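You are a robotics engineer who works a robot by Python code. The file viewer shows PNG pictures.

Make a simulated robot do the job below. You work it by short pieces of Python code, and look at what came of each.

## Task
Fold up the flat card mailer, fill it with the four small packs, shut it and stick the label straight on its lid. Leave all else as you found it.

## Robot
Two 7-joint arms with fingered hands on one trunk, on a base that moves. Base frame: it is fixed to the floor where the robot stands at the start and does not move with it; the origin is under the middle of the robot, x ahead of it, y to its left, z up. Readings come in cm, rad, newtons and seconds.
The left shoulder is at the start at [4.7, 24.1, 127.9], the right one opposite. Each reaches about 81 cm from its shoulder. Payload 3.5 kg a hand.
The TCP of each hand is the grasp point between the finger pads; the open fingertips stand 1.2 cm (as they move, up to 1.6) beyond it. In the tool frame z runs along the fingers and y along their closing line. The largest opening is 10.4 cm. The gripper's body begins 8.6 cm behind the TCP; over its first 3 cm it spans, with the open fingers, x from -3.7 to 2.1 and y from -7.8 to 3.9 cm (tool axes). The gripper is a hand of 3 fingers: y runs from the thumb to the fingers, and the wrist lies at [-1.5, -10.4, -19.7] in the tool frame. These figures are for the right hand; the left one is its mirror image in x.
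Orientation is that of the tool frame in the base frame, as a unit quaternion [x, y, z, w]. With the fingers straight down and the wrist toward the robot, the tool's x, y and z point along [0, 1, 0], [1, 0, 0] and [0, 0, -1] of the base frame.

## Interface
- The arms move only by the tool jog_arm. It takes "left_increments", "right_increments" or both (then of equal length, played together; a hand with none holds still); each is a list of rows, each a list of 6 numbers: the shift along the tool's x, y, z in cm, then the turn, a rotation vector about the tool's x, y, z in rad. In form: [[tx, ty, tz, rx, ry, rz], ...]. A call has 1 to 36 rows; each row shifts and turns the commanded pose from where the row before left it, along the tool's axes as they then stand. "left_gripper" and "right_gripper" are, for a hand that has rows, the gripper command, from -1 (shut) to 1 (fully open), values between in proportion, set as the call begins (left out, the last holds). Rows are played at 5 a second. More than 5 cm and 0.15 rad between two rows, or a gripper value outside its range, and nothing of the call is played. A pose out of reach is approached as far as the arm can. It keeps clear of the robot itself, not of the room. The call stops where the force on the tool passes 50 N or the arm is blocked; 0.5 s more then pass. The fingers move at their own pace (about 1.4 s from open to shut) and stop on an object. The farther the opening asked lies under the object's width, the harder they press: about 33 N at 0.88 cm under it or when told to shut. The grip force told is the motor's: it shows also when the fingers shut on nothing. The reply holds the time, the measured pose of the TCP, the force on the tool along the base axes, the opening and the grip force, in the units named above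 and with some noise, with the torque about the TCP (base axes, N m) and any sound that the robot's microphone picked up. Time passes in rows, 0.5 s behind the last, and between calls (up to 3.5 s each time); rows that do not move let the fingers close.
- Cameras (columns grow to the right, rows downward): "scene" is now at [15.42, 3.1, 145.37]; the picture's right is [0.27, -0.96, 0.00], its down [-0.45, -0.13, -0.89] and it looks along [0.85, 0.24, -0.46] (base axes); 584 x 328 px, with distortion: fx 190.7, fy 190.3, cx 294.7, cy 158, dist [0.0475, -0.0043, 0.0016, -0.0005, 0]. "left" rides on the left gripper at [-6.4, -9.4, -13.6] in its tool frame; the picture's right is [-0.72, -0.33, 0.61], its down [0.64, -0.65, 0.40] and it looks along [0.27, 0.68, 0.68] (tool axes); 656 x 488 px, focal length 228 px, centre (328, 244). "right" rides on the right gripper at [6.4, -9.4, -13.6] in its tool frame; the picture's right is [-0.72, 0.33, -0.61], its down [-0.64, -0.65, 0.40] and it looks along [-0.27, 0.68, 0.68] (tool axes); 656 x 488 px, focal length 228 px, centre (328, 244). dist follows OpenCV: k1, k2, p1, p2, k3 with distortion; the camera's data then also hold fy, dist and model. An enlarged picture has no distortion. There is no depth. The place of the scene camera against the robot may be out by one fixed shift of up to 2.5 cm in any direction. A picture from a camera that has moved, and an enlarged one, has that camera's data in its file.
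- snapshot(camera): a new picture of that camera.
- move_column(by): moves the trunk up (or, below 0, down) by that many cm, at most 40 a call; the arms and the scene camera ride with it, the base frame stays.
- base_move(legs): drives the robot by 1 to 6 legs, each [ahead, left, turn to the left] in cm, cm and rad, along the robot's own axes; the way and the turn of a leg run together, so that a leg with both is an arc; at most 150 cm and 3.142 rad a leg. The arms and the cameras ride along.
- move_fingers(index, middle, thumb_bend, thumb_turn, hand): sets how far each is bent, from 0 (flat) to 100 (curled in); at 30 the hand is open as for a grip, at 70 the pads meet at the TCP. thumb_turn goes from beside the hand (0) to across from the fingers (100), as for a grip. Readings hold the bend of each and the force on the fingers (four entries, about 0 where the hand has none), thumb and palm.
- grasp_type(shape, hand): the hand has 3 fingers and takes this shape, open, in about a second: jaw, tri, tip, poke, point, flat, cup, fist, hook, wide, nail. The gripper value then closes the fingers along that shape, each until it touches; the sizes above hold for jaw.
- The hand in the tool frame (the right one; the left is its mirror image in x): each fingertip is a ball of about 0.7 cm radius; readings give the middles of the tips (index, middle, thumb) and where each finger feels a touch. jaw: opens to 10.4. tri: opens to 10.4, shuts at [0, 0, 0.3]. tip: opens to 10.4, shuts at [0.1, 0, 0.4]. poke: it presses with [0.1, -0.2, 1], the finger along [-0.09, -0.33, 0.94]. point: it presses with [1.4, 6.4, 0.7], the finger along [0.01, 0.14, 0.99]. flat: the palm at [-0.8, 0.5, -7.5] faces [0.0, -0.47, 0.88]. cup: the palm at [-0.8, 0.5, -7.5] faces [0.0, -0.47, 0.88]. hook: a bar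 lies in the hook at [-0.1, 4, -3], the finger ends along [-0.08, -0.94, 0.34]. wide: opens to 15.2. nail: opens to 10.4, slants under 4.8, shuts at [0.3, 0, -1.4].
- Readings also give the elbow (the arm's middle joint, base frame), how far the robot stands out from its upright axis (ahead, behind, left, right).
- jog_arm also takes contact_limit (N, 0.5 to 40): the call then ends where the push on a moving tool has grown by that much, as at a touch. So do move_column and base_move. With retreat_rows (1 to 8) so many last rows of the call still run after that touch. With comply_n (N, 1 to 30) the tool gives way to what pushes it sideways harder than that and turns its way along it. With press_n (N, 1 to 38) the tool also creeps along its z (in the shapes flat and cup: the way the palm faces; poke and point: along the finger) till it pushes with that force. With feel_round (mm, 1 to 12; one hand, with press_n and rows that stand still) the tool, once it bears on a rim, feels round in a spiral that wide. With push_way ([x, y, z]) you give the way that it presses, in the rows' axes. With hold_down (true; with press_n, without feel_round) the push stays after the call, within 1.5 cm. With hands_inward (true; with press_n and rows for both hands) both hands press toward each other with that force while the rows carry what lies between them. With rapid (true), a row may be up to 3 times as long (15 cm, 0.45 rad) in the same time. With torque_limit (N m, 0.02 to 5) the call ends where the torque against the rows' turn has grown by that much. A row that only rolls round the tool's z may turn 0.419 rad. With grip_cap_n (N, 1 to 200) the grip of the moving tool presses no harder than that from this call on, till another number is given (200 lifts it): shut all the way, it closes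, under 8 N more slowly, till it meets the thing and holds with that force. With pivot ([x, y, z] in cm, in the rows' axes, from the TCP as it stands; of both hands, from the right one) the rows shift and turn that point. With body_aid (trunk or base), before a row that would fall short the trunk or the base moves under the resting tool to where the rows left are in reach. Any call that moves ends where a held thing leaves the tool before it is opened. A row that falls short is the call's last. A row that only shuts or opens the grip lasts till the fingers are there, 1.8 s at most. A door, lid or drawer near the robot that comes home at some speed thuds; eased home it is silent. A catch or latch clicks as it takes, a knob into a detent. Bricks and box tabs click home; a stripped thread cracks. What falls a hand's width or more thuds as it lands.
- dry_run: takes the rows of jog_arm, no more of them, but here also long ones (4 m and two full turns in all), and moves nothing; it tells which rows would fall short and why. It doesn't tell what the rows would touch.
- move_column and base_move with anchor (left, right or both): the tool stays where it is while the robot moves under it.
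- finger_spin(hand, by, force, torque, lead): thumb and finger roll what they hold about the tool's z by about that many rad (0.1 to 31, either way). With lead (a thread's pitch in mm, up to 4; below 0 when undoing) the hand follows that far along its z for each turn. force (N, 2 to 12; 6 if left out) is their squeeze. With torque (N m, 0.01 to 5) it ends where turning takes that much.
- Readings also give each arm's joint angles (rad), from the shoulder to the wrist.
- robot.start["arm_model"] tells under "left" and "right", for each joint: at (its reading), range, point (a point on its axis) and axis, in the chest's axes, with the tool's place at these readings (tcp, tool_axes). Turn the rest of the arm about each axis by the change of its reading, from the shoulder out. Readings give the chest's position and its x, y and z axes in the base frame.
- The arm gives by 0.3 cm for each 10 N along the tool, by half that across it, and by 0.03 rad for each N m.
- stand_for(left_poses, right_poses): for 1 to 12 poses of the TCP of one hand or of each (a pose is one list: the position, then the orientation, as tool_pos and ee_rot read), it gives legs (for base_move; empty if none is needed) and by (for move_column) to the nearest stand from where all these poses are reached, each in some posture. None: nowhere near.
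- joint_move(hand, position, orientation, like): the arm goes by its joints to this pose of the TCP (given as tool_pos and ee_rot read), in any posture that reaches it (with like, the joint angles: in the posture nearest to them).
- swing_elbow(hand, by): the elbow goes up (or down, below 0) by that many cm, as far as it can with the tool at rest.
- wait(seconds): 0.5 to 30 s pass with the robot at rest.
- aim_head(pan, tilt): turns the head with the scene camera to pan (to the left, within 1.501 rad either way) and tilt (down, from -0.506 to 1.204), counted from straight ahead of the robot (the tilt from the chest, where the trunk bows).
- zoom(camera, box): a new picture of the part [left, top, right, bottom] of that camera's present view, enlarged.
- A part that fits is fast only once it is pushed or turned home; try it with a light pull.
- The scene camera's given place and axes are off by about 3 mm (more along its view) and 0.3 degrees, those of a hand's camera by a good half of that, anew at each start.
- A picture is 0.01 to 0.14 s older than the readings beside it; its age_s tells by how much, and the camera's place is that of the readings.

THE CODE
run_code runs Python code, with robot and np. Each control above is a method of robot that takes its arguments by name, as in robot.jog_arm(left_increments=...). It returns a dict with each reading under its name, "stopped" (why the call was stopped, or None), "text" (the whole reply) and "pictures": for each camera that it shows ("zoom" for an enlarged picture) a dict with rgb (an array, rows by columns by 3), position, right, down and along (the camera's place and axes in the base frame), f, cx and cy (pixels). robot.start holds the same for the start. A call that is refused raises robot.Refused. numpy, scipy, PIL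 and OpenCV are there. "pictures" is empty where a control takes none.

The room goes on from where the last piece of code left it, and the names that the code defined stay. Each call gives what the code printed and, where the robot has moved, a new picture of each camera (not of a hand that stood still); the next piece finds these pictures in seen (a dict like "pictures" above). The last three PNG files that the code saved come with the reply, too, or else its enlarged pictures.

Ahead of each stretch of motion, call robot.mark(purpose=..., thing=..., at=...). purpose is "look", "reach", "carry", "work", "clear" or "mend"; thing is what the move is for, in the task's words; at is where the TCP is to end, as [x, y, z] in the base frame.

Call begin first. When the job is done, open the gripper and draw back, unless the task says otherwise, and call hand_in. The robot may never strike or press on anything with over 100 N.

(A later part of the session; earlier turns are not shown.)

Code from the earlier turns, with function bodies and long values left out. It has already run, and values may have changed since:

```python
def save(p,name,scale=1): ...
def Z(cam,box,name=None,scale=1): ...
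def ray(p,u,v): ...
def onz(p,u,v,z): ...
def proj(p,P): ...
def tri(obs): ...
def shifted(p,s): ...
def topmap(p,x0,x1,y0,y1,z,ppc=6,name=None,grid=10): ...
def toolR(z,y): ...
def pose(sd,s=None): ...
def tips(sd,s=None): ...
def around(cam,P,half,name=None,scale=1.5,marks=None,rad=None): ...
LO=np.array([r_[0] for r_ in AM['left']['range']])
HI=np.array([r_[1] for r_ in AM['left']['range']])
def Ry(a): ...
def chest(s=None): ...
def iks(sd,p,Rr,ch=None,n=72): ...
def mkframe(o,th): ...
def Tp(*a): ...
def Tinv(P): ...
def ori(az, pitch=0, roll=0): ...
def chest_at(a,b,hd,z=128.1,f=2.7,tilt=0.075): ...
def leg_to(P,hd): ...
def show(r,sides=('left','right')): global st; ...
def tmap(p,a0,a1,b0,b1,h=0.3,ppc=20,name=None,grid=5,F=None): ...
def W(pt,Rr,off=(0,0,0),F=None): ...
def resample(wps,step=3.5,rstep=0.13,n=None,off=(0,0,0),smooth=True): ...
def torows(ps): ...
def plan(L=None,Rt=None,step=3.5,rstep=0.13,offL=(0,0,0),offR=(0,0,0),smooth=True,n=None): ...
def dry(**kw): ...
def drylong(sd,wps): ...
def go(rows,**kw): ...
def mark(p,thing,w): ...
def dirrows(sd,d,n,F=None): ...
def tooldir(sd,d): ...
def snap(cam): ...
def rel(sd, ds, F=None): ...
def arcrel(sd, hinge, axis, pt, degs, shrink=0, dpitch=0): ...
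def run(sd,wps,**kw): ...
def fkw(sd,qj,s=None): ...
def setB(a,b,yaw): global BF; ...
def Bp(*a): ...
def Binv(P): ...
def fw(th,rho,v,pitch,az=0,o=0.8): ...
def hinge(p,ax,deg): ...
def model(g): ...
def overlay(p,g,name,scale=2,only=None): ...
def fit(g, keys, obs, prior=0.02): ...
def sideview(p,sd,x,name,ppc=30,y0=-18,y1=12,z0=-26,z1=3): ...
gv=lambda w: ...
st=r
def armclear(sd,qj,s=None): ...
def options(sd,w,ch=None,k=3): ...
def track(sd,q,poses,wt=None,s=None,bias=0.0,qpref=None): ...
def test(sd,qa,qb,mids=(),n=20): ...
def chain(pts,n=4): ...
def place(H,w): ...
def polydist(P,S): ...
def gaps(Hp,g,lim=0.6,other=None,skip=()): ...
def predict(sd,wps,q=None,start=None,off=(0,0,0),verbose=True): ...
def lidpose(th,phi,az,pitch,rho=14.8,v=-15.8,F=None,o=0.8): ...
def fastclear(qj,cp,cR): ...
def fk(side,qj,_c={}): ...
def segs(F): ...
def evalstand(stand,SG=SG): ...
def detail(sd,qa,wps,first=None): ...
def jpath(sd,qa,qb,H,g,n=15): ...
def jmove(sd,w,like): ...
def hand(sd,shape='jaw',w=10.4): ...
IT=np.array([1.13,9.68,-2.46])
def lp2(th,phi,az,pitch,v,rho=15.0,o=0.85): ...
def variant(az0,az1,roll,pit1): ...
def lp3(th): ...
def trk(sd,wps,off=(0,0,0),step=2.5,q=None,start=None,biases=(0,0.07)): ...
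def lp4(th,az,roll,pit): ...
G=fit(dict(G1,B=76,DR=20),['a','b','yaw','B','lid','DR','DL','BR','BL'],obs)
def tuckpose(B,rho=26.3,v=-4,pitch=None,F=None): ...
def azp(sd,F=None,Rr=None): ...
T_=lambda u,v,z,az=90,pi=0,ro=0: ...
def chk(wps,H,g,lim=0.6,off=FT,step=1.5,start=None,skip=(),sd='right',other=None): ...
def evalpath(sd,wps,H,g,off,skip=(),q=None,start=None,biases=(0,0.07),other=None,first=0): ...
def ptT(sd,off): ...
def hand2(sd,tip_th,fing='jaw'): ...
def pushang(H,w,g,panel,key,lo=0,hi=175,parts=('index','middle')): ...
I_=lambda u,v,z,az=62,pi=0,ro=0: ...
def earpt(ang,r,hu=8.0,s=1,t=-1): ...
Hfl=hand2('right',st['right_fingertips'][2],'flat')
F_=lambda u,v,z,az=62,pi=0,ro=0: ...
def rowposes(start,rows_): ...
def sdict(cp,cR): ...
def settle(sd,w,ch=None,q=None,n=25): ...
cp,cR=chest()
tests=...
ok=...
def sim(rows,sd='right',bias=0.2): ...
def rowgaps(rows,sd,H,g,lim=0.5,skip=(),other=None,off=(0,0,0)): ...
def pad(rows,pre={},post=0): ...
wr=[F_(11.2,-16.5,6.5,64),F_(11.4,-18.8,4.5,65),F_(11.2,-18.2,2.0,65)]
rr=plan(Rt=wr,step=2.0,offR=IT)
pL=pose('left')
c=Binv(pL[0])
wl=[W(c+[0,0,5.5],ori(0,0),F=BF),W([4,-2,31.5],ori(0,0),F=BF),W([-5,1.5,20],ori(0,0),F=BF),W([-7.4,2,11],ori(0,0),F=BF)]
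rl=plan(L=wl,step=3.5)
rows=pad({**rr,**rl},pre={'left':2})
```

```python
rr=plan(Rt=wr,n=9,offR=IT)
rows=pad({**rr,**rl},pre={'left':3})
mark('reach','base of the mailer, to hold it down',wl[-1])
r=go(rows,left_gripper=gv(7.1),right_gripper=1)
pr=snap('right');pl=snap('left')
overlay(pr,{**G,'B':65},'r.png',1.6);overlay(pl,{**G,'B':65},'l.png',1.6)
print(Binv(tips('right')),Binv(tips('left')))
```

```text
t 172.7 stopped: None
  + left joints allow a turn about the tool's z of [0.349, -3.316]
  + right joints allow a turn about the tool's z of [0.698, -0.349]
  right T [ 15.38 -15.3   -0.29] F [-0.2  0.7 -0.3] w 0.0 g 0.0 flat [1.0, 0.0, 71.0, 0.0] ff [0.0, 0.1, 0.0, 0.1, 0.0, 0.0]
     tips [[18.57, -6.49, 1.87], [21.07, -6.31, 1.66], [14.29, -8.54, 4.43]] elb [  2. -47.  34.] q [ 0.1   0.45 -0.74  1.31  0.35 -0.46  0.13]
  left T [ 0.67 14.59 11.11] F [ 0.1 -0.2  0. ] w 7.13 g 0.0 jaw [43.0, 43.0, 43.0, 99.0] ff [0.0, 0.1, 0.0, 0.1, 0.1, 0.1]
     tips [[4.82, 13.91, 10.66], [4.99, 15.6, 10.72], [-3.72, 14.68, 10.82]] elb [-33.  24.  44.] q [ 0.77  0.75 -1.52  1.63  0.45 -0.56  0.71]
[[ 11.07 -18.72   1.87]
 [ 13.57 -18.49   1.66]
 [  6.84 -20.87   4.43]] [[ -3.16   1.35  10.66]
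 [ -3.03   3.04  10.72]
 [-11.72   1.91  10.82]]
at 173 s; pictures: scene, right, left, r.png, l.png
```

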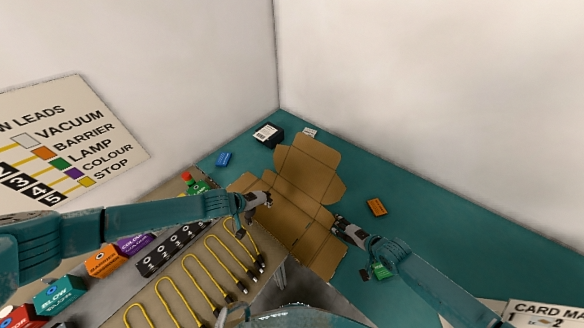

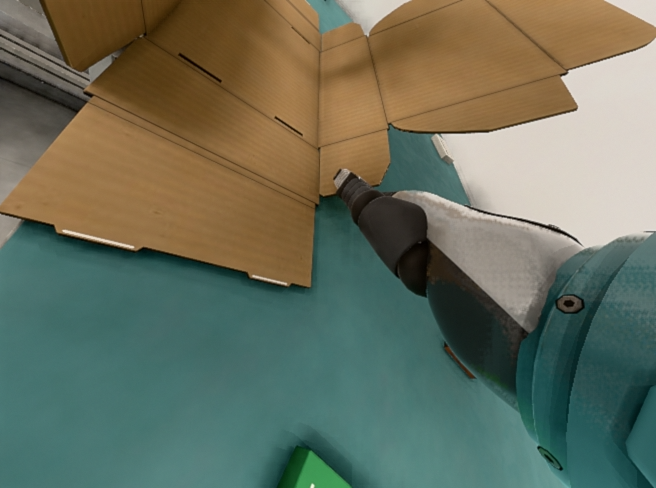

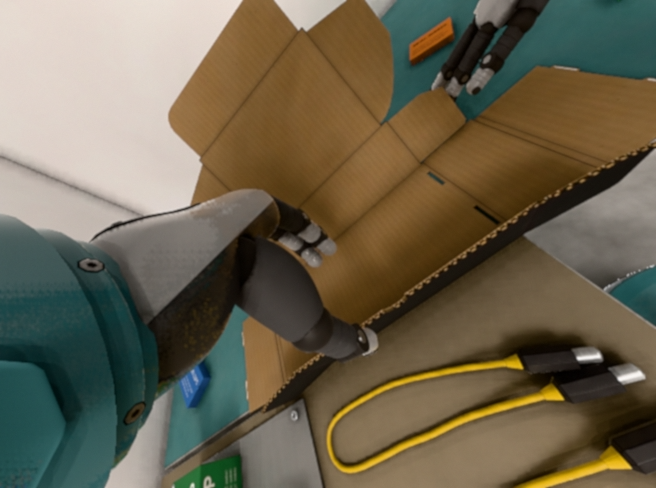

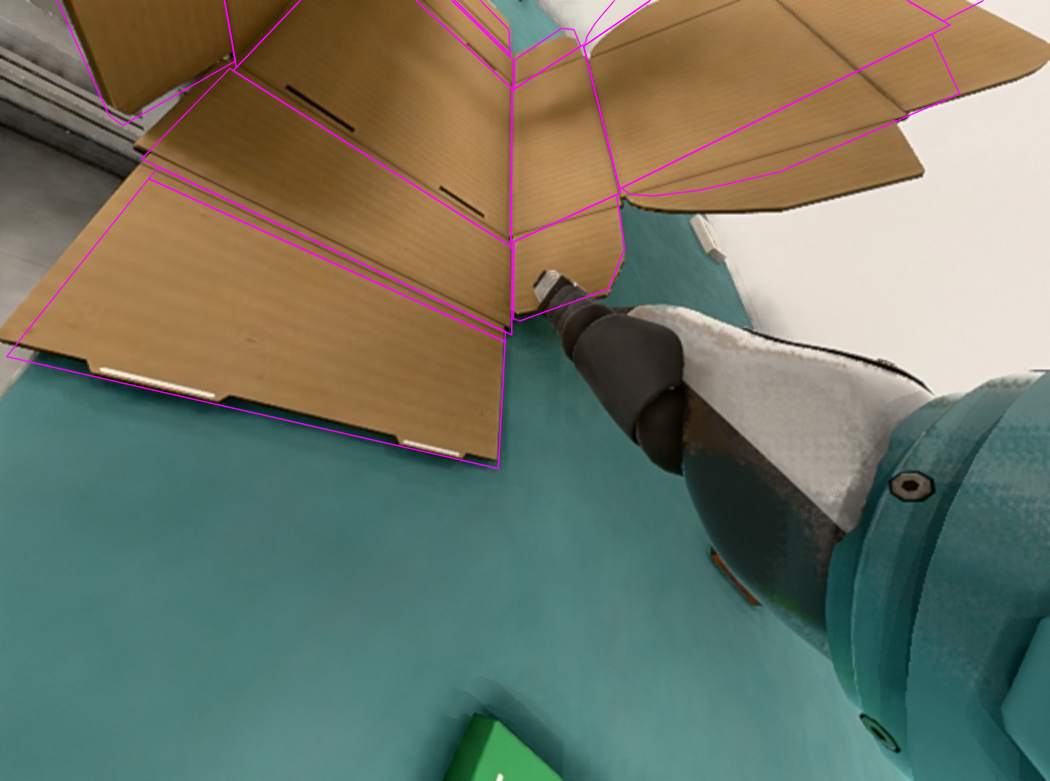

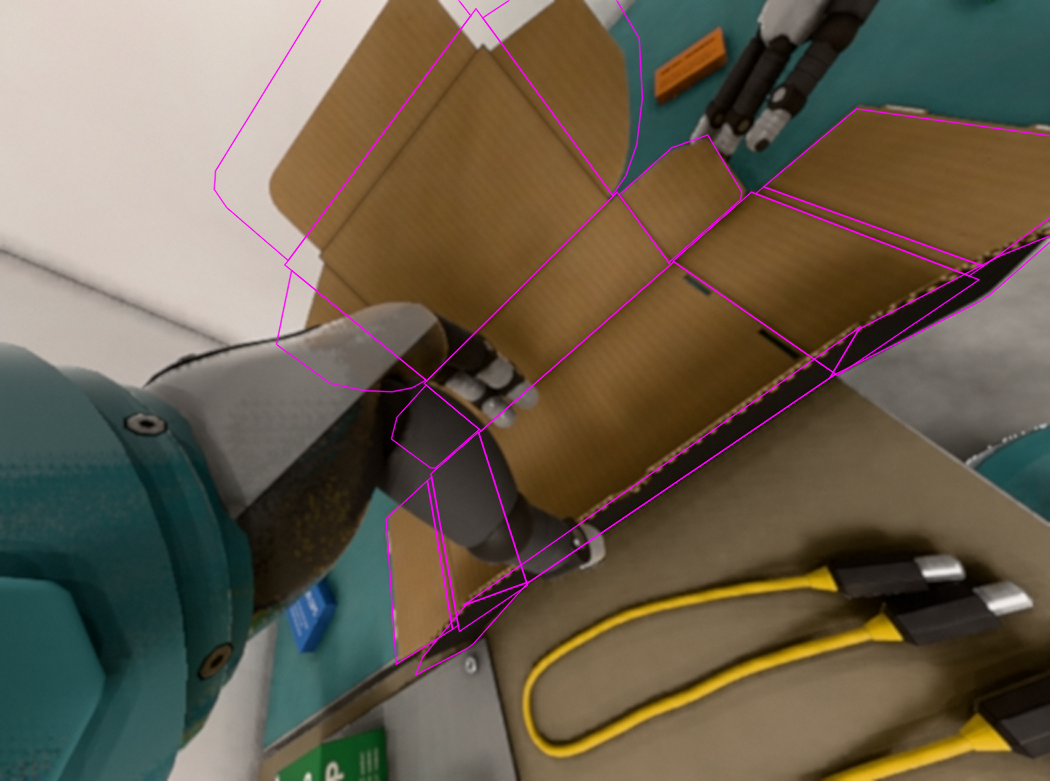

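```python
obs=[(pr,1.6,'lid',1,906,117),(pr,1.6,'lid',0,622,199),(pr,1.6,'lid',3,590,55),(pr,1.6,'base',1,512,238),(pr,1.6,'base',0,236,56),(pr,1.6,'IR',2,497,459),(pr,1.6,'IR',1,1,340),(pl,1.6,'lid',1,484,46),(pl,1.6,'lid',2,322,256),(pl,1.6,'lid',0,613,195),(pl,1.6,'base',1,673,261),(pl,1.6,'IR',2,857,106)]
g2=fit({**G,'B':58},['a','b','yaw','B','lid'],obs);G.update(g2);setB(G['a'],G['b'],G['yaw'])
wH=W([-7.2,2,1.75],ori(0,0),F=BF)
rows=plan(L=[wH],step=2.5);rowgaps(rows,'left',hand('left','jaw',7.1),G,0.3)
mark('reach','base of the mailer, to hold it down',W([-7.2,2,1.3],ori(0,0),F=BF))
r=go(rows)
r=go({'left_increments':[[0]*6]*6},press_n=20,hold_down=True,grip_cap_n=200)
print(Binv(tips('left')))
```

```text
{'a': 8.25, 'b': 12.8, 'yaw': -2.62, 'B': 61.09, 'lid': -8.89} err [0.55 0.2  0.16 0.44 0.36 0.29 0.11 0.3  0.66 0.23 0.14 0.34]
   3 [-7.2  2.   1.8] [('thumb', 'F', 0.3)]
t 173.9 stopped: None
  + left joints allow a turn about the tool's z of [1.047, -2.094]
  left T [ 0.93 15.12  1.72] F [-0.2  0.   0.1] w 7.13 g 0.1 jaw [43.0, 43.0, 43.0, 99.0] ff [0.0, 0.0, 0.0, 0.0, 0.0, 0.0]
     tips [[5.07, 14.33, 1.28], [5.29, 16.01, 1.34], [-3.45, 15.33, 1.42]] elb [-29.  20.  41.] q [ 0.69  0.55 -1.57  1.17  0.47 -0.27  0.62]
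t 175.6 stopped: None
  + left_mean force [-4.15, 1.2, 15.5]
  + left_still pressing with 20
  + left_touch [[-1.02, 4.49, 1.14], [0.92, 3.93, 1.08], [-0.79, -2.79, -6.2]]
  + right_mean force [-0.16, -0.16, -0.16]
  + left joints allow a turn about the tool's z of [0.175, -1.745]
  left T [ 1.32 15.16  1.27] F [-6.2 -0.5 20.9] w 6.97 g 0.0 jaw [43.0, 45.0, 43.0, 99.0] ff [5.5, 14.2, 0.1, 0.0, 1.1, 0.1]
     tips [[5.47, 14.37, 0.96], [5.37, 16.09, 1.09], [-3.05, 15.37, 0.84]] elb [-30.  19.  40.] q [ 0.66  0.53 -1.54  1.12  0.43 -0.22  0.62]
[[ -2.85   1.44   0.96]
 [ -3.03   3.15   1.09]
 [-11.41   2.05   0.84]]
at 176 s; pictures: scene, left
```

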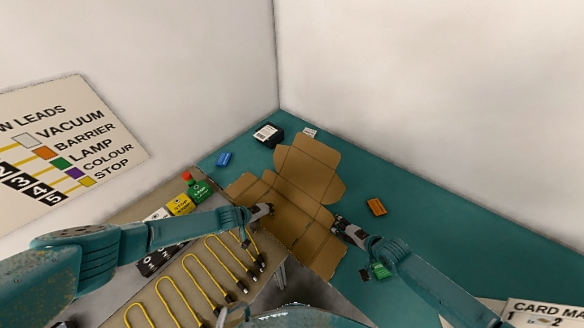

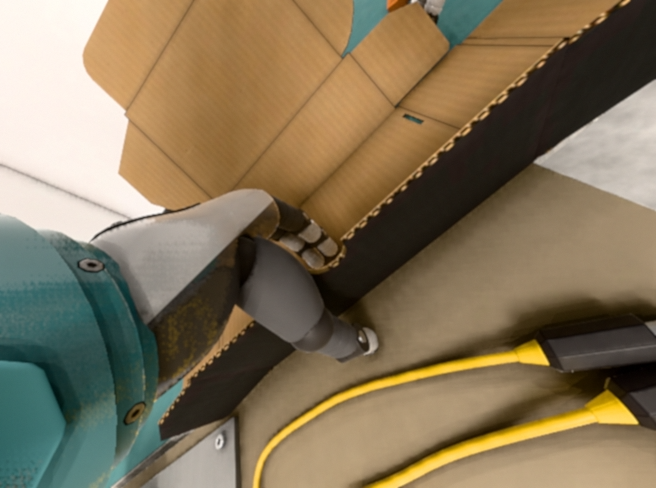

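```python
print(st['right_fingertips'])
IT=np.array(st['right_fingertips'][0]);MT=np.array(st['right_fingertips'][1])
Hfl=hand2('right',st['right_fingertips'][2],'flat');Hfl['index'][-1,:3]=IT;Hfl['middle'][-1,:3]=MT
F_=lambda u,v,z,az=62,pi=0,ro=0:W([u,v,z],ori(az,pi,ro),IT,BF)
wb=[F_(10.0,-17.6,1.8,65),F_(7.2,-17.4,2.2,64),F_(4.8,-16.0,3.3,62),F_(3.3,-13.4,4.3,58),F_(3.4,-10.8,4.6,52),F_(4.6,-8.9,4.6,46)]
for w in wb:
    o=[]
    for B in (45,57,70,85):
        a=pushang(Hfl,w,{**G,'B':B},'BR','BR');o.append(a)
    print(Binv(w[0]+w[1].apply(IT)).round(1),o,[gaps(place(Hfl,w),{**G,'B':B},0.5,skip=('BR',),other=place(hand('left','jaw',7.1),pose('left'))) for B in (57,85)])
rows=plan(Rt=wb,step=1.5,offR=IT);sim(rows)
```

```text
[[1.07, 9.32, -2.11], [-1.09, 10.59, -1.89], [4.0, 5.59, -4.68]]
[ 10.  -17.6   1.8] [np.float64(18.0), np.float64(13.0), np.float64(7.0), None] [[], []]
[  7.2 -17.4   2.2] [np.float64(33.0), np.float64(31.0), np.float64(26.0), np.float64(20.0)] [[], []]
[  4.8 -16.    3.3] [np.float64(57.0), np.float64(56.0), np.float64(53.0), np.float64(48.0)] [[], []]
[  3.3 -13.4   4.3] [np.float64(84.0), np.float64(84.0), np.float64(84.0), np.float64(82.0)] [[], []]
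[  3.4 -10.8   4.6] [np.float64(110.0), np.float64(113.0), np.float64(117.0), np.float64(128.0)] [[], []]
[ 4.6 -8.9  4.6] [np.float64(135.0), np.float64(142.0), np.float64(153.0), np.float64(174.0)] [[], [('middle', 'B', 0.3)]]
right rows 12 card 11.7 margin 0.25 end [-0.06 -0.15 -0.45  1.31 -0.49 -0.71  0.51] [-12. -35.  32.]
at 176 s; pictures: none, as the robot has not moved
```

```python
wb[-1]=F_(4.4,-9.2,4.6,46)
mark('work','back right ear of the mailer',wb[-1])
rows=plan(Rt=wb[:3],step=1.3,offR=IT)
r=go(rows)
pr=snap('right');pl=snap('left')
overlay(pr,{**G,'BR':55},'r.png',1.6)
```

```text
t 178.3 stopped: None
  + left_still pressing with 20
  + left_touch [None, [0.92, 4.76, 1.23], None]
  + right_touch [[1.62, 10.55, -2.44], None, None]
  + right joints allow a turn about the tool's z of [0.349, -2.094]
  right T [  8.48 -11.89   1.18] F [-0.1  0.4  0.3] w 9.61 g 0.1 flat [0.0, 0.0, 71.0, 0.0] ff [1.0, 0.1, 0.0, 0.0, 0.1, 0.0]
     tips [[12.45, -2.93, 3.87], [14.84, -3.34, 3.02], [7.91, -5.01, 5.82]] elb [ -5. -45.  32.] q [-0.07  0.25 -0.61  1.47 -0.01 -0.63  0.27]
at 178 s; pictures: scene, right, left, r.png
```

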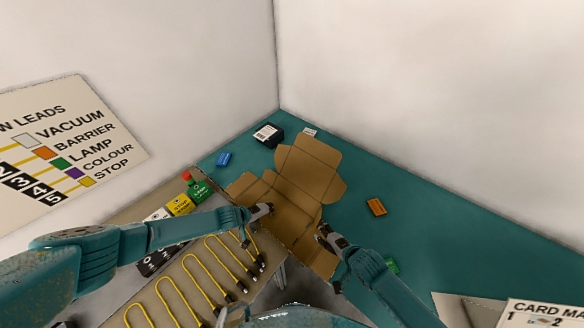

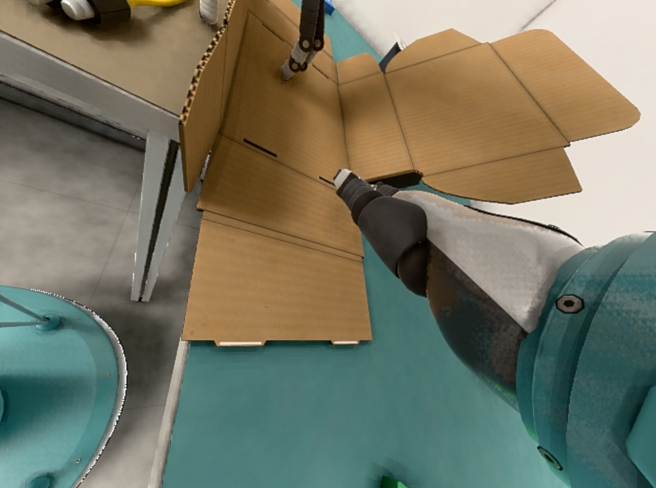

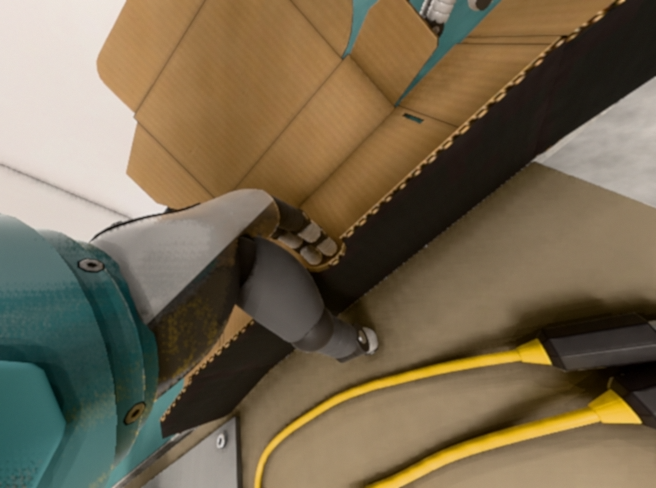

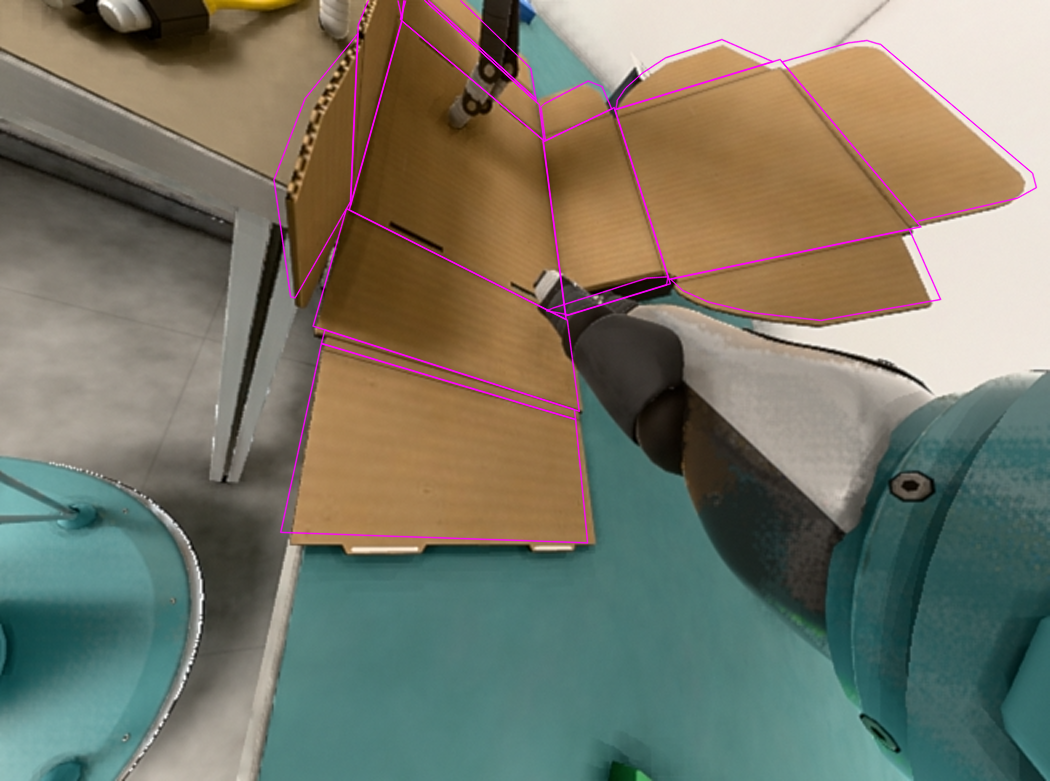

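```python
rows=plan(Rt=wb[3:],step=1.3,offR=IT);sim(rows);rows['right_increments']+=[[0]*6]*2
r=go(rows)
pr=snap('right');pl=snap('left')
overlay(pr,{**G,'BR':136},'r.png',1.6);overlay(pl,{**G,'BR':136},'l.png',1.6)
```

```text
right rows 7 card 18.9 margin 0.26 end [-0.07 -0.14 -0.45  1.32 -0.49 -0.72  0.51] [-12. -36.  32.]
t 180.8 stopped: None
  + left_mean force [-1.13, 0.38, 20.58]
  + left_still pressing with 20
  + left_touch [None, [0.85, 4.38, 1.17], [-0.42, -4.86, 1.11]]
  + right_mean force [-0.46, -0.35, -0.03]
  + right_touch [None, [-0.63, 11.4, -1.83], None]
  + right joints allow a turn about the tool's z of [0.0, -1.92]
  right T [ 6.28 -3.65  2.34] F [-0.3 -0.   0.1] w 9.61 g 0.1 flat [0.0, 0.0, 71.0, 0.0] ff [0.1, 0.7, 0.1, 0.0, 0.0, 0.0]
     tips [[12.41, 3.87, 4.8], [14.54, 2.98, 4.21], [7.56, 3.11, 7.02]] elb [ -8. -37.  32.] q [ 0.01 -0.02 -0.65  1.31 -0.44 -0.78  0.72]
at 181 s; pictures: scene, right, r.png, l.png
```

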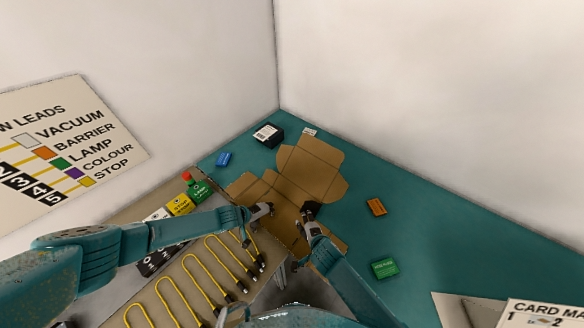

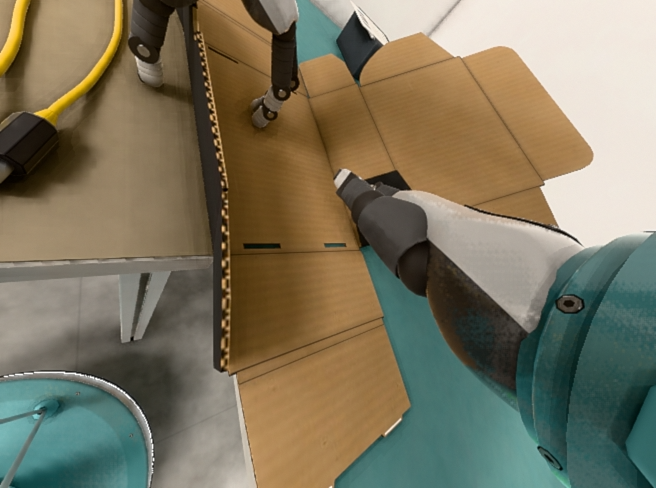

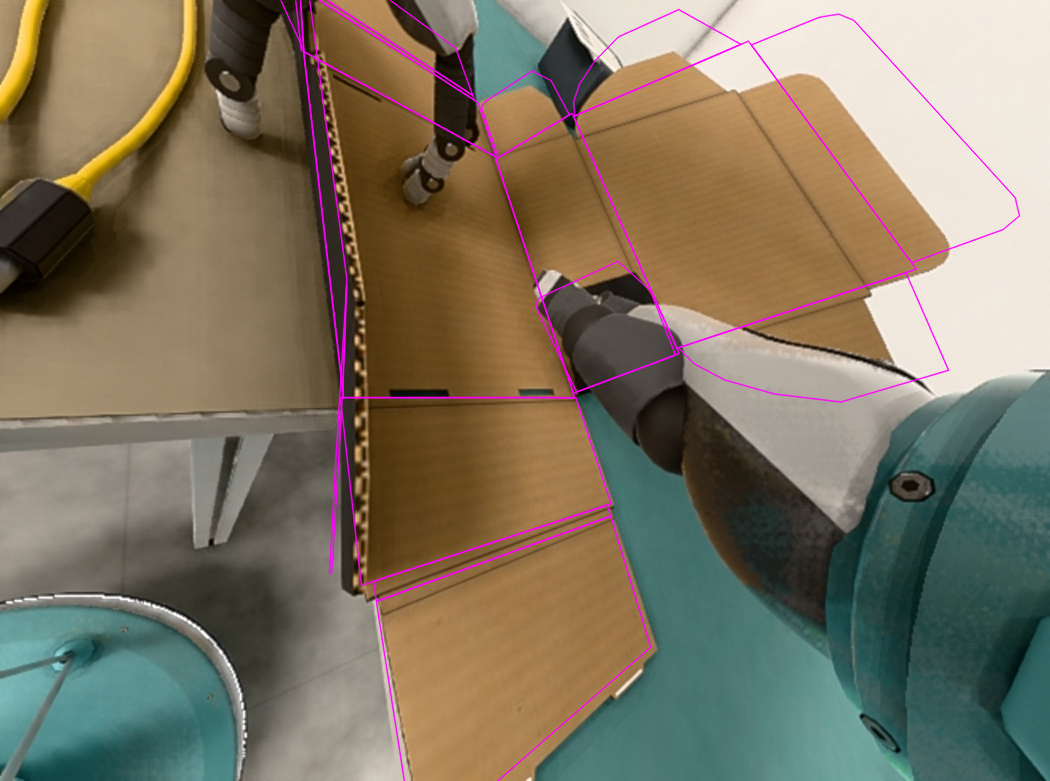

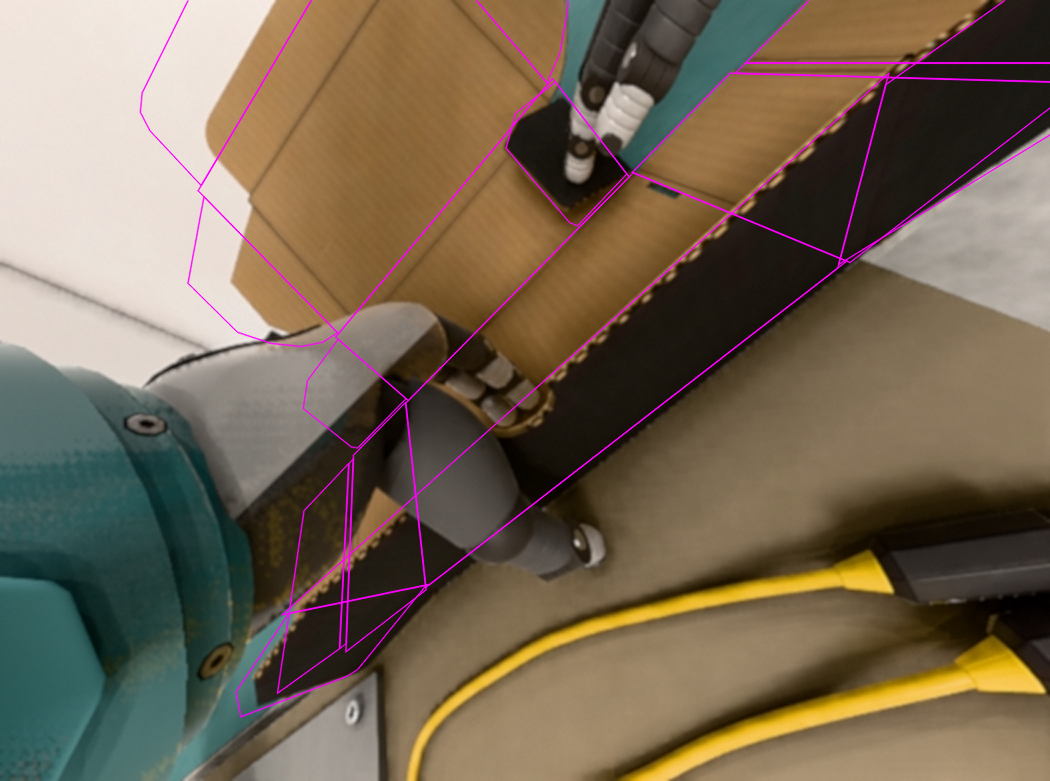

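```python
obs=[(pr,1.6,'lid',1,868,292),(pr,1.6,'lid',2,737,90),(pr,1.6,'lid',3,577,136),(pr,1.6,'IR',2,657,650),(pr,1.6,'OR',2,613,507),(pr,1.6,'base',2,498,157),(pl,1.6,'lid',2,250,200),(pl,1.6,'BR',1,574,221),(pl,1.6,'BR',3,505,148),(pl,1.6,'base',1,631,174),(pl,1.6,'F',1,875,80),(pr,1.6,'FR',3,358,594),(pr,1.6,'F',1,360,300)]
g2=fit({**G,'B':52,'BR':134},['a','b','yaw','B','lid','BR','F','FR'],obs)
overlay(pr,g2,'r.png',1.6)
G.update(g2);setB(G['a'],G['b'],G['yaw'])
IT=np.array([1.12,9.65,-2.42]);Hfl['index'][-1,:3]=IT
F_=lambda u,v,z,az=62,pi=0,ro=0:W([u,v,z],ori(az,pi,ro),IT,BF)
HL=place(hand('left','jaw',7.1),pose('left'))
print(Binv(tips('right')),azp('right'))
c=Binv(pose('right')[0]+pose('right')[1].apply(IT))
w0=F_(c[0]+0.35,c[1]+0.45,c[2]-0.1,46)
wt=[F_(1.5,-14,4.6,58),F_(-4,-21.5,3.6,80),F_(-11,-22.3,3,92),F_(-12.6,-19.2,2.7,93)]
wf=[F_(-11.6,-18.5,2.7,93),F_(-8.8,-18.3,2.7,95),F_(-6.3,-16.8,2.8,98),F_(-4.3,-13.6,3,103),F_(-4.0,-10.8,3,108),F_(-4.9,-8.9,3,112)]
for w in wf:
    o=[pushang(Hfl,w,{**G,'F':F},'FR','FR',lo=-20) for F in (78,84,92)]
    print(Binv(w[0]+w[1].apply(IT)).round(1),o,gaps(place(Hfl,w),{**G,'BR':70},0.5,skip=('FR',),other=HL))
rows=plan(Rt=[w0]+wt+wf,step=2.2,offR=IT);sim(rows);rowgaps(rows,'right',Hfl,{**G,'BR':70},0.5,other=HL,off=IT)
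```

```text
{'a': 8.47, 'b': 12.5, 'yaw': -2.43, 'B': 53.6, 'lid': -11.96, 'BR': 139.17, 'F': 76.86, 'FR': -5.94} err [0.86 0.29 0.49 0.12 0.12 0.18 0.47 0.42 0.39 0.36 0.34 0.27 0.26]
[[ 4.3  -8.46  4.8 ]
 [ 6.47 -9.25  4.21]
 [-0.51 -9.42  7.02]] (np.float64(46.3), np.float64(-0.1), np.float64(0.2))
[-11.6 -18.5   2.7] [np.float64(1.0), np.float64(-2.0), np.float64(-7.0)] []
[ -8.8 -18.3   2.7] [np.float64(24.0), np.float64(22.0), np.float64(19.0)] []
[ -6.3 -16.8   2.8] [np.float64(55.0), np.float64(54.0), np.float64(52.0)] []
[ -4.3 -13.6   3. ] [np.float64(95.0), np.float64(95.0), np.float64(95.0)] []
[ -4.  -10.8   3. ] [np.float64(121.0), np.float64(122.0), np.float64(124.0)] []
[-4.9 -8.9  3. ] [np.float64(142.0), np.float64(145.0), np.float64(149.0)] []
right rows 21 card 9.9 margin 0.39 end [ 0.57  0.32 -1.37  1.05  1.32 -0.47 -0.87] [  9. -36.  37.]
   1 [  3.5 -10.4   4.6] [('middle', 'BR', -0.2)]
   2 [  2.2 -12.8   4.6] [('middle', 'BR', -0.7)]
   3 [  1.1 -14.8   4.6] [('middle', 'BR', 0.2)]
   11 [-11.9 -20.7   2.8] [('middle', 'FR', 0.1)]
   12 [-12.4 -19.    2.7] [('middle', 'FR', 0.1)]
   13 [-10.4 -18.4   2.7] [('index', 'FR', 0.2), ('middle', 'FR', -0.2)]
   14 [ -8.5 -18.2   2.7] [('index', 'FR', -0.3)]
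at 181 s; pictures: r.png
```

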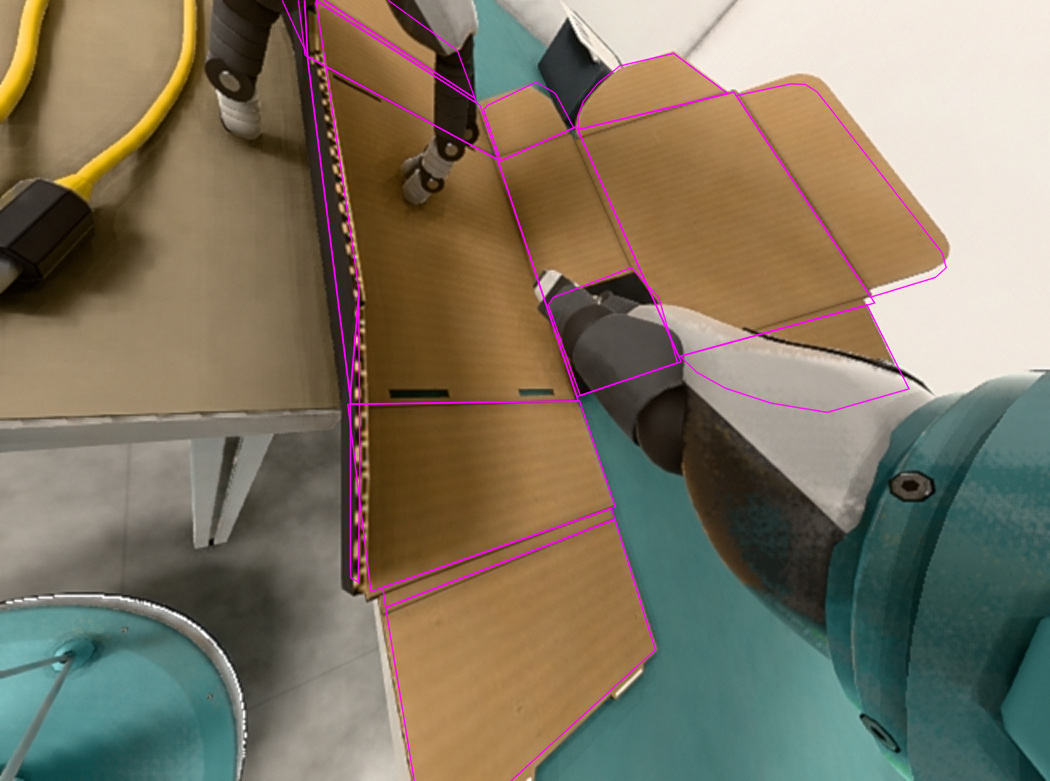

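```python
wf[-1]=F_(-4.7,-9.2,3,111)
wt=[F_(1.5,-14,4.6,58),F_(-4,-21.5,3.6,80),F_(-11.2,-22.4,3,92),F_(-12.8,-19.2,2.7,93)]
rows=plan(Rt=wt,step=3.0,offR=IT)
mark('reach','front right ear of the mailer',wt[-1])
if sim(rows)>8:
    r=go(rows)
    mark('work','front right ear of the mailer',wf[-1])
    rows=plan(Rt=wf,step=1.5,offR=IT);rows['right_increments']+=[[0]*6]*2
    if sim(rows)>8: r=go(rows)
pr=snap('right');pl=snap('left')
g={**G,'BR':70,'FR':138,'B':60,'lid':-8}
overlay(pr,g,'r.png',1.6);overlay(pl,g,'l.png',1.6)
z=around('scene',Bp(0,-10,3),50,'z.png',1.6)
```

```text
right rows 9 card 14.2 margin 0.48 end [-0.07  0.49 -1.01  1.6   0.17 -0.5   0.04] [ -2. -50.  34.]
t 183.8 stopped: None
  + left_still pressing with 20
  + left_touch [[-0.93, 4.33, 1.12], [0.94, 4.31, 1.12], [-0.39, -4.69, 1.2]]
  + right joints allow a turn about the tool's z of [0.873, -0.698]
  right T [ -4.01 -15.82   0.3 ] F [-0.1  0.5  0.1] w 9.61 g 0.2 flat [0.0, 0.0, 71.0, 0.0] ff [0.0, 0.1, 0.0, 0.1, 0.1, 0.1]
     tips [[-5.28, -6.22, 2.8], [-2.99, -5.26, 2.17], [-8.08, -10.28, 4.97]] elb [ -1. -50.  34.] q [-0.01  0.52 -1.1   1.6   0.09 -0.48  0.19]
right rows 14 card 9.9 margin 0.69 end [ 0.43  0.29 -1.09  1.07  1.14 -0.6  -0.93] [  6. -38.  35.]
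t 185.5 stopped: stopped in row 7 (left hand): the held thing left the tool; the commanded pose is now the measured one
  + left_still pressing with 20
  + left_touch [[-1.04, 4.5, 1.07], [0.95, 4.49, 1.05], [-0.29, -4.91, 1.09]]
  + right_touch [None, [-1.59, 11.4, -1.81], None]
  + right joints allow a turn about the tool's z of [1.047, -0.349]
  + stopped in row 7 (left hand) the held thing left the tool; the commanded pose is now the measured one
  right T [  2.57 -14.17   0.29] F [-0.8 -0.7  0.2] w 9.61 g 0.0 flat [0.0, 0.0, 71.0, 0.0] ff [0.0, 0.9, 0.0, 0.0, 0.1, 0.0]
     tips [[0.51, -4.7, 2.77], [2.72, -3.55, 2.12], [-1.93, -8.97, 4.96]] elb [  7. -47.  37.] q [ 0.31  0.58 -1.33  1.49  0.43 -0.39  0.09]
at 186 s; pictures: scene, right, r.png, l.png, z.png
```

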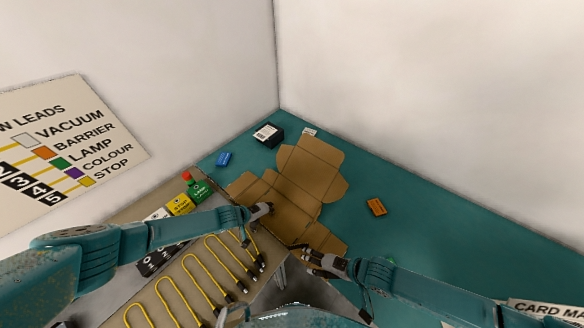

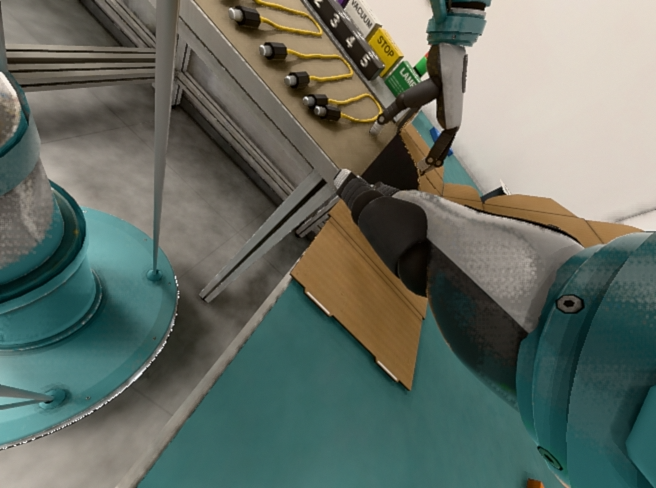

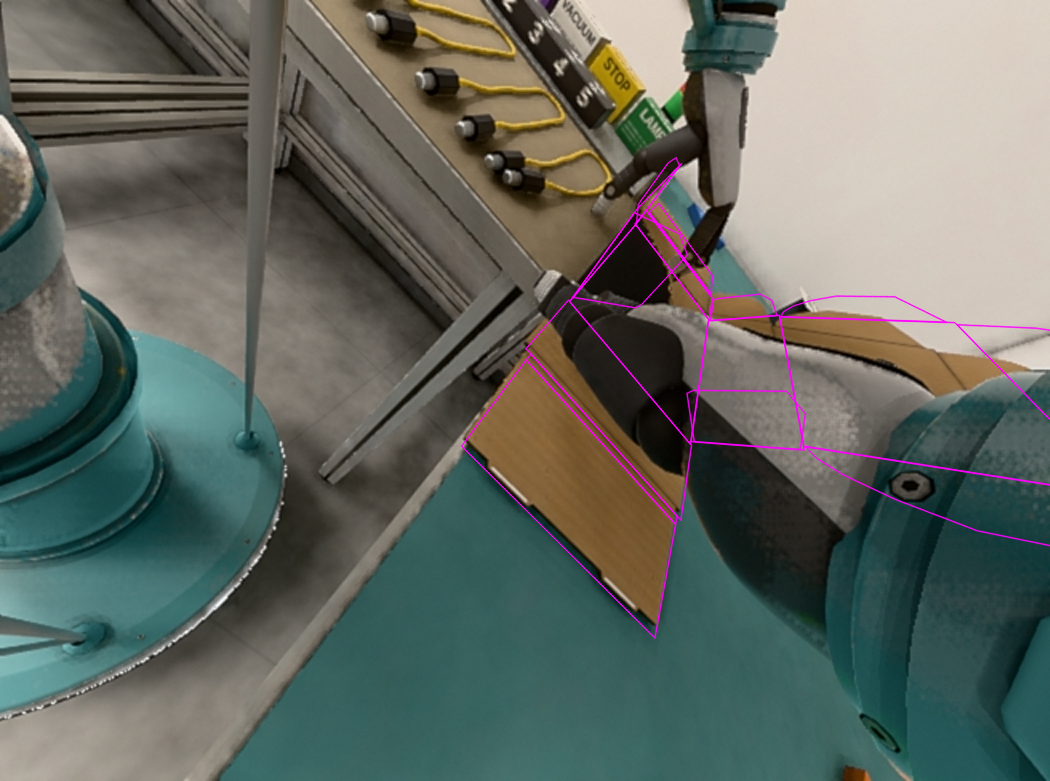

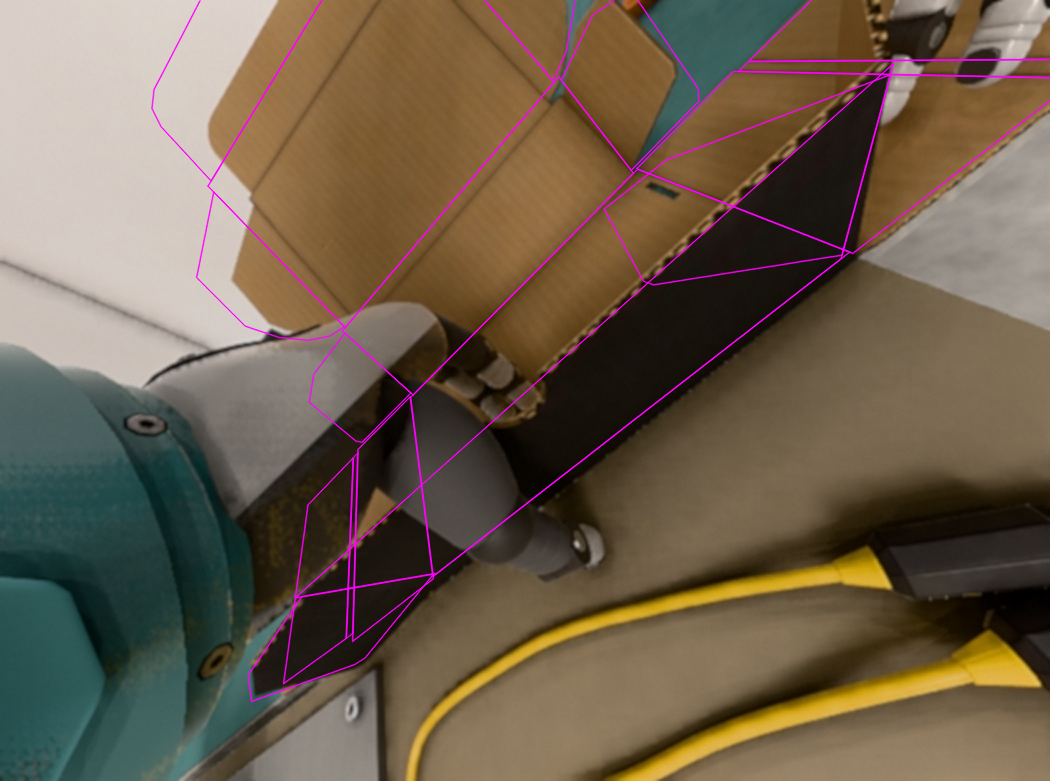

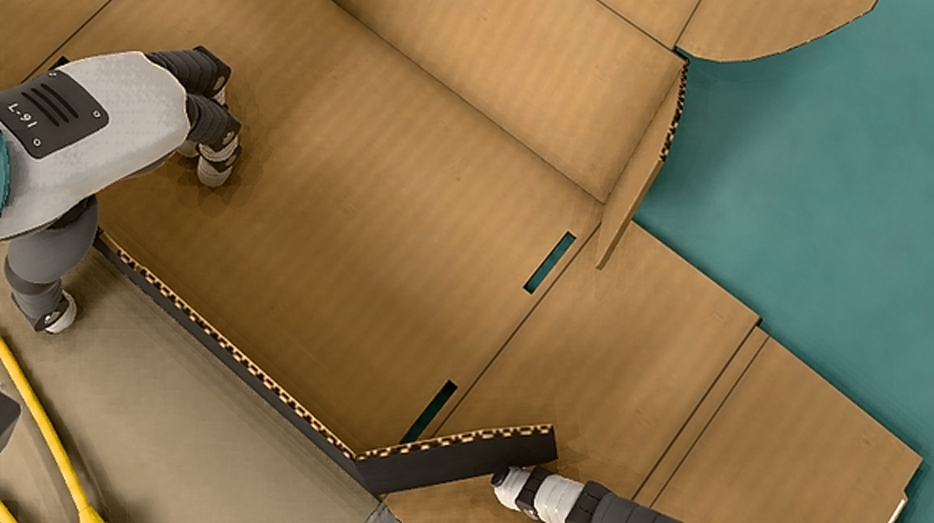

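```python
show(st,['left']);print(armclear('right',np.array(st['right_joint angles'])))
rows=plan(Rt=[F_(-5.6,-16.0,2.8,100)]+wf[3:],step=1.5,offR=IT);rows['right_increments']+=[[0]*6]*2
if sim(rows)>8: r=go(rows)
pr=snap('right');pl=snap('left')
z=around('scene',Bp(0,-10,3),50,'z.png',1.6)
overlay(pl,{**G,'BR':60,'FR':138},'l.png',1.6)
```

```text
t 185.5 stopped: stopped in row 7 (left hand): the held thing left the tool; the commanded pose is now the measured one
  + left_still pressing with 20
  + left_touch [[-1.04, 4.5, 1.07], [0.95, 4.49, 1.05], [-0.29, -4.91, 1.09]]
  + right_touch [None, [-1.59, 11.4, -1.81], None]
  + right joints allow a turn about the tool's z of [1.047, -0.349]
  + stopped in row 7 (left hand) the held thing left the tool; the commanded pose is now the measured one
  left T [ 1.55 15.42  1.31] F [-3.4  0.6 19.9] w 7.04 g 0.1 jaw [44.0, 42.0, 43.0, 99.0] ff [8.6, 10.9, 0.1, 0.1, 0.8, 0.1]
     tips [[5.71, 14.66, 0.99], [5.95, 16.29, 1.22], [-2.83, 15.63, 0.9]] elb [-29.  19.  40.] q [ 0.66  0.53 -1.54  1.12  0.43 -0.22  0.62]
(10.3, array([  6., -41.,  32.]))
right rows 10 card 9.8 margin 0.67 end [ 0.45  0.29 -1.11  1.06  1.16 -0.59 -0.93] [  6. -37.  35.]
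t 188.2 stopped: None
  + left_mean force [1.4, 0.63, 19.73]
  + left_still pressing with 20
  + left_touch [None, [0.9, 4.2, 1.19], None]
  + right_mean force [0.2, -0.81, 0.26]
  + right_touch [[1.53, 10.38, -2.41], None, None]
  + right joints allow a turn about the tool's z of [0.0, 0.0]
  right T [ 7.64 -5.24  0.51] F [0.9 0.  0.4] w 9.61 g 0.0 flat [0.0, 0.0, 71.0, 0.0] ff [0.7, 0.0, 0.0, 0.0, 0.1, 0.1]
     tips [[3.51, 3.53, 2.98], [5.36, 5.24, 2.43], [2.11, -1.18, 5.2]] elb [ 12. -34.  40.] q [ 0.79  0.32 -1.83  1.05  1.62 -0.23 -0.77]
at 188 s; pictures: scene, right, z.png, l.png
```

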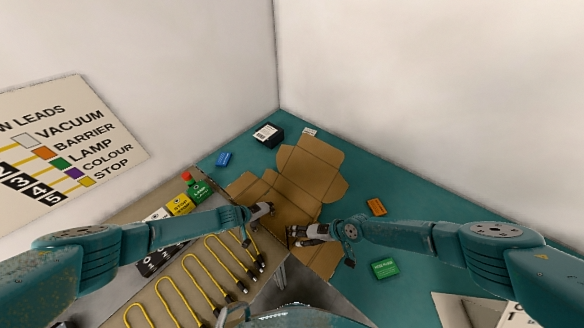

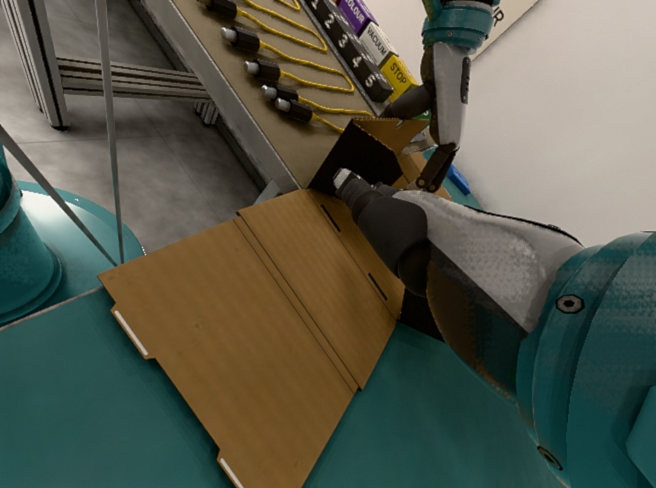

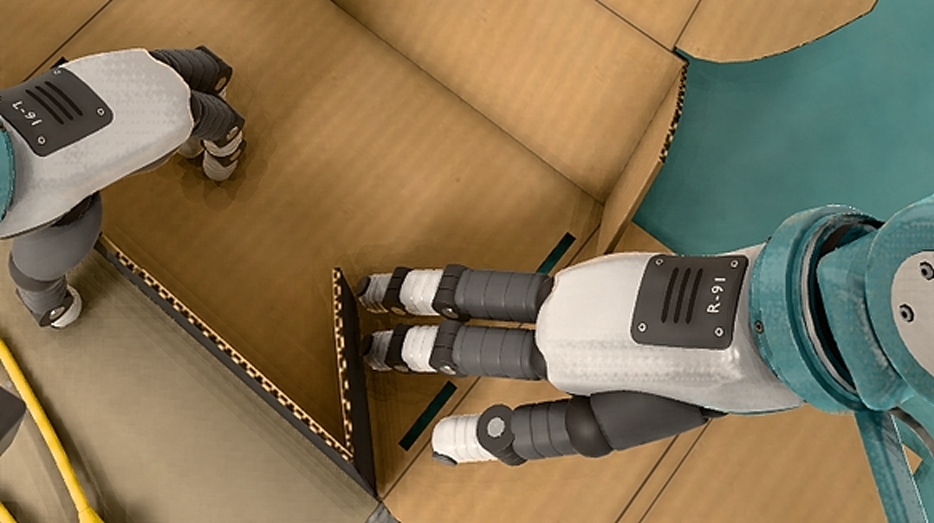

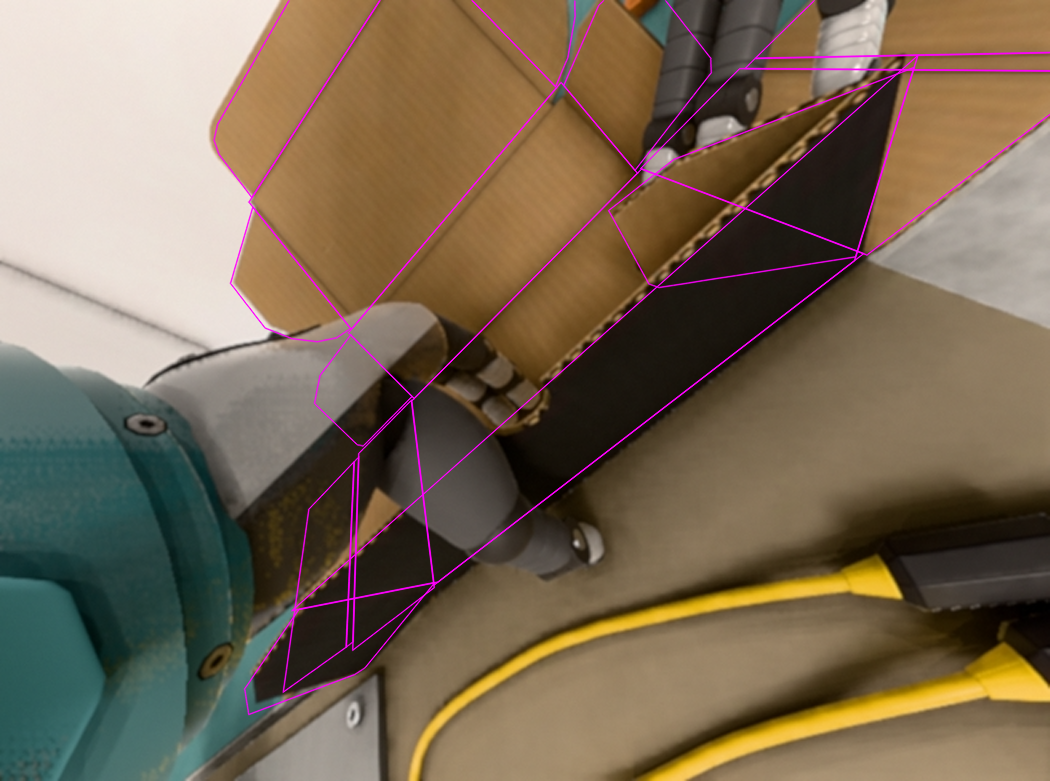

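```python
c=Binv(tips('right'))[0];print(c,azp('right'))
w=F_(-6.3,-8.3,3,111)
print([pushang(Hfl,w,{**G,'F':F},'FR','FR',lo=-20) for F in (78,82)],gaps(place(Hfl,w),{**G,'F':80,'BR':62},0.5,skip=('FR',),other=HL))
rows=plan(Rt=[w],step=0.5,offR=IT);rows['right_increments']+=[[0]*6]*2
if sim(rows)>8: r=go(rows,contact_limit=3.5)
print(Binv(tips('right')))
z=around('scene',Bp(0,-10,3),50,'z.png',1.6);pl=snap('left')
overlay(pl,{**G,'BR':60,'FR':158,'F':80},'l.png',1.6)
```

```text
[-4.58 -9.17  2.98] (np.float64(110.8), np.float64(-0.1), np.float64(0.3))
[np.float64(162.0), np.float64(165.0)] []
right rows 6 card 14.0 margin 0.64 end [ 0.39  0.24 -1.02  1.06  1.05 -0.62 -0.91] [  4. -37.  35.]
t 189.6 stopped: None
  + left_mean force [0.18, 1.29, 20.5]
  + left_still pressing with 20
  + left_touch [None, [0.88, 4.35, 1.16], [-0.39, -5.05, 1.11]]
  + right_mean force [0.55, -0.35, -0.03]
  + right_touch [[1.62, 10.36, -2.3], None, None]
  + right joints allow a turn about the tool's z of [0.0, 0.0]
  right T [ 6.02 -4.38  0.71] F [ 0.7 -0.6 -0.6] w 9.61 g 0.1 flat [1.0, 0.0, 71.0, 0.0] ff [0.8, 0.1, 0.0, 0.0, 0.1, 0.1]
     tips [[1.83, 4.37, 3.19], [3.64, 5.89, 2.58], [0.44, -0.35, 5.38]] elb [ 12. -33.  41.] q [ 0.82  0.28 -1.9   1.08  1.42 -0.19 -0.52]
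[[ -6.29  -8.41   3.19]
 [ -4.55  -6.81   2.58]
 [ -7.48 -13.18   5.38]]
at 190 s; pictures: scene, right, left, z.png, l.png
```

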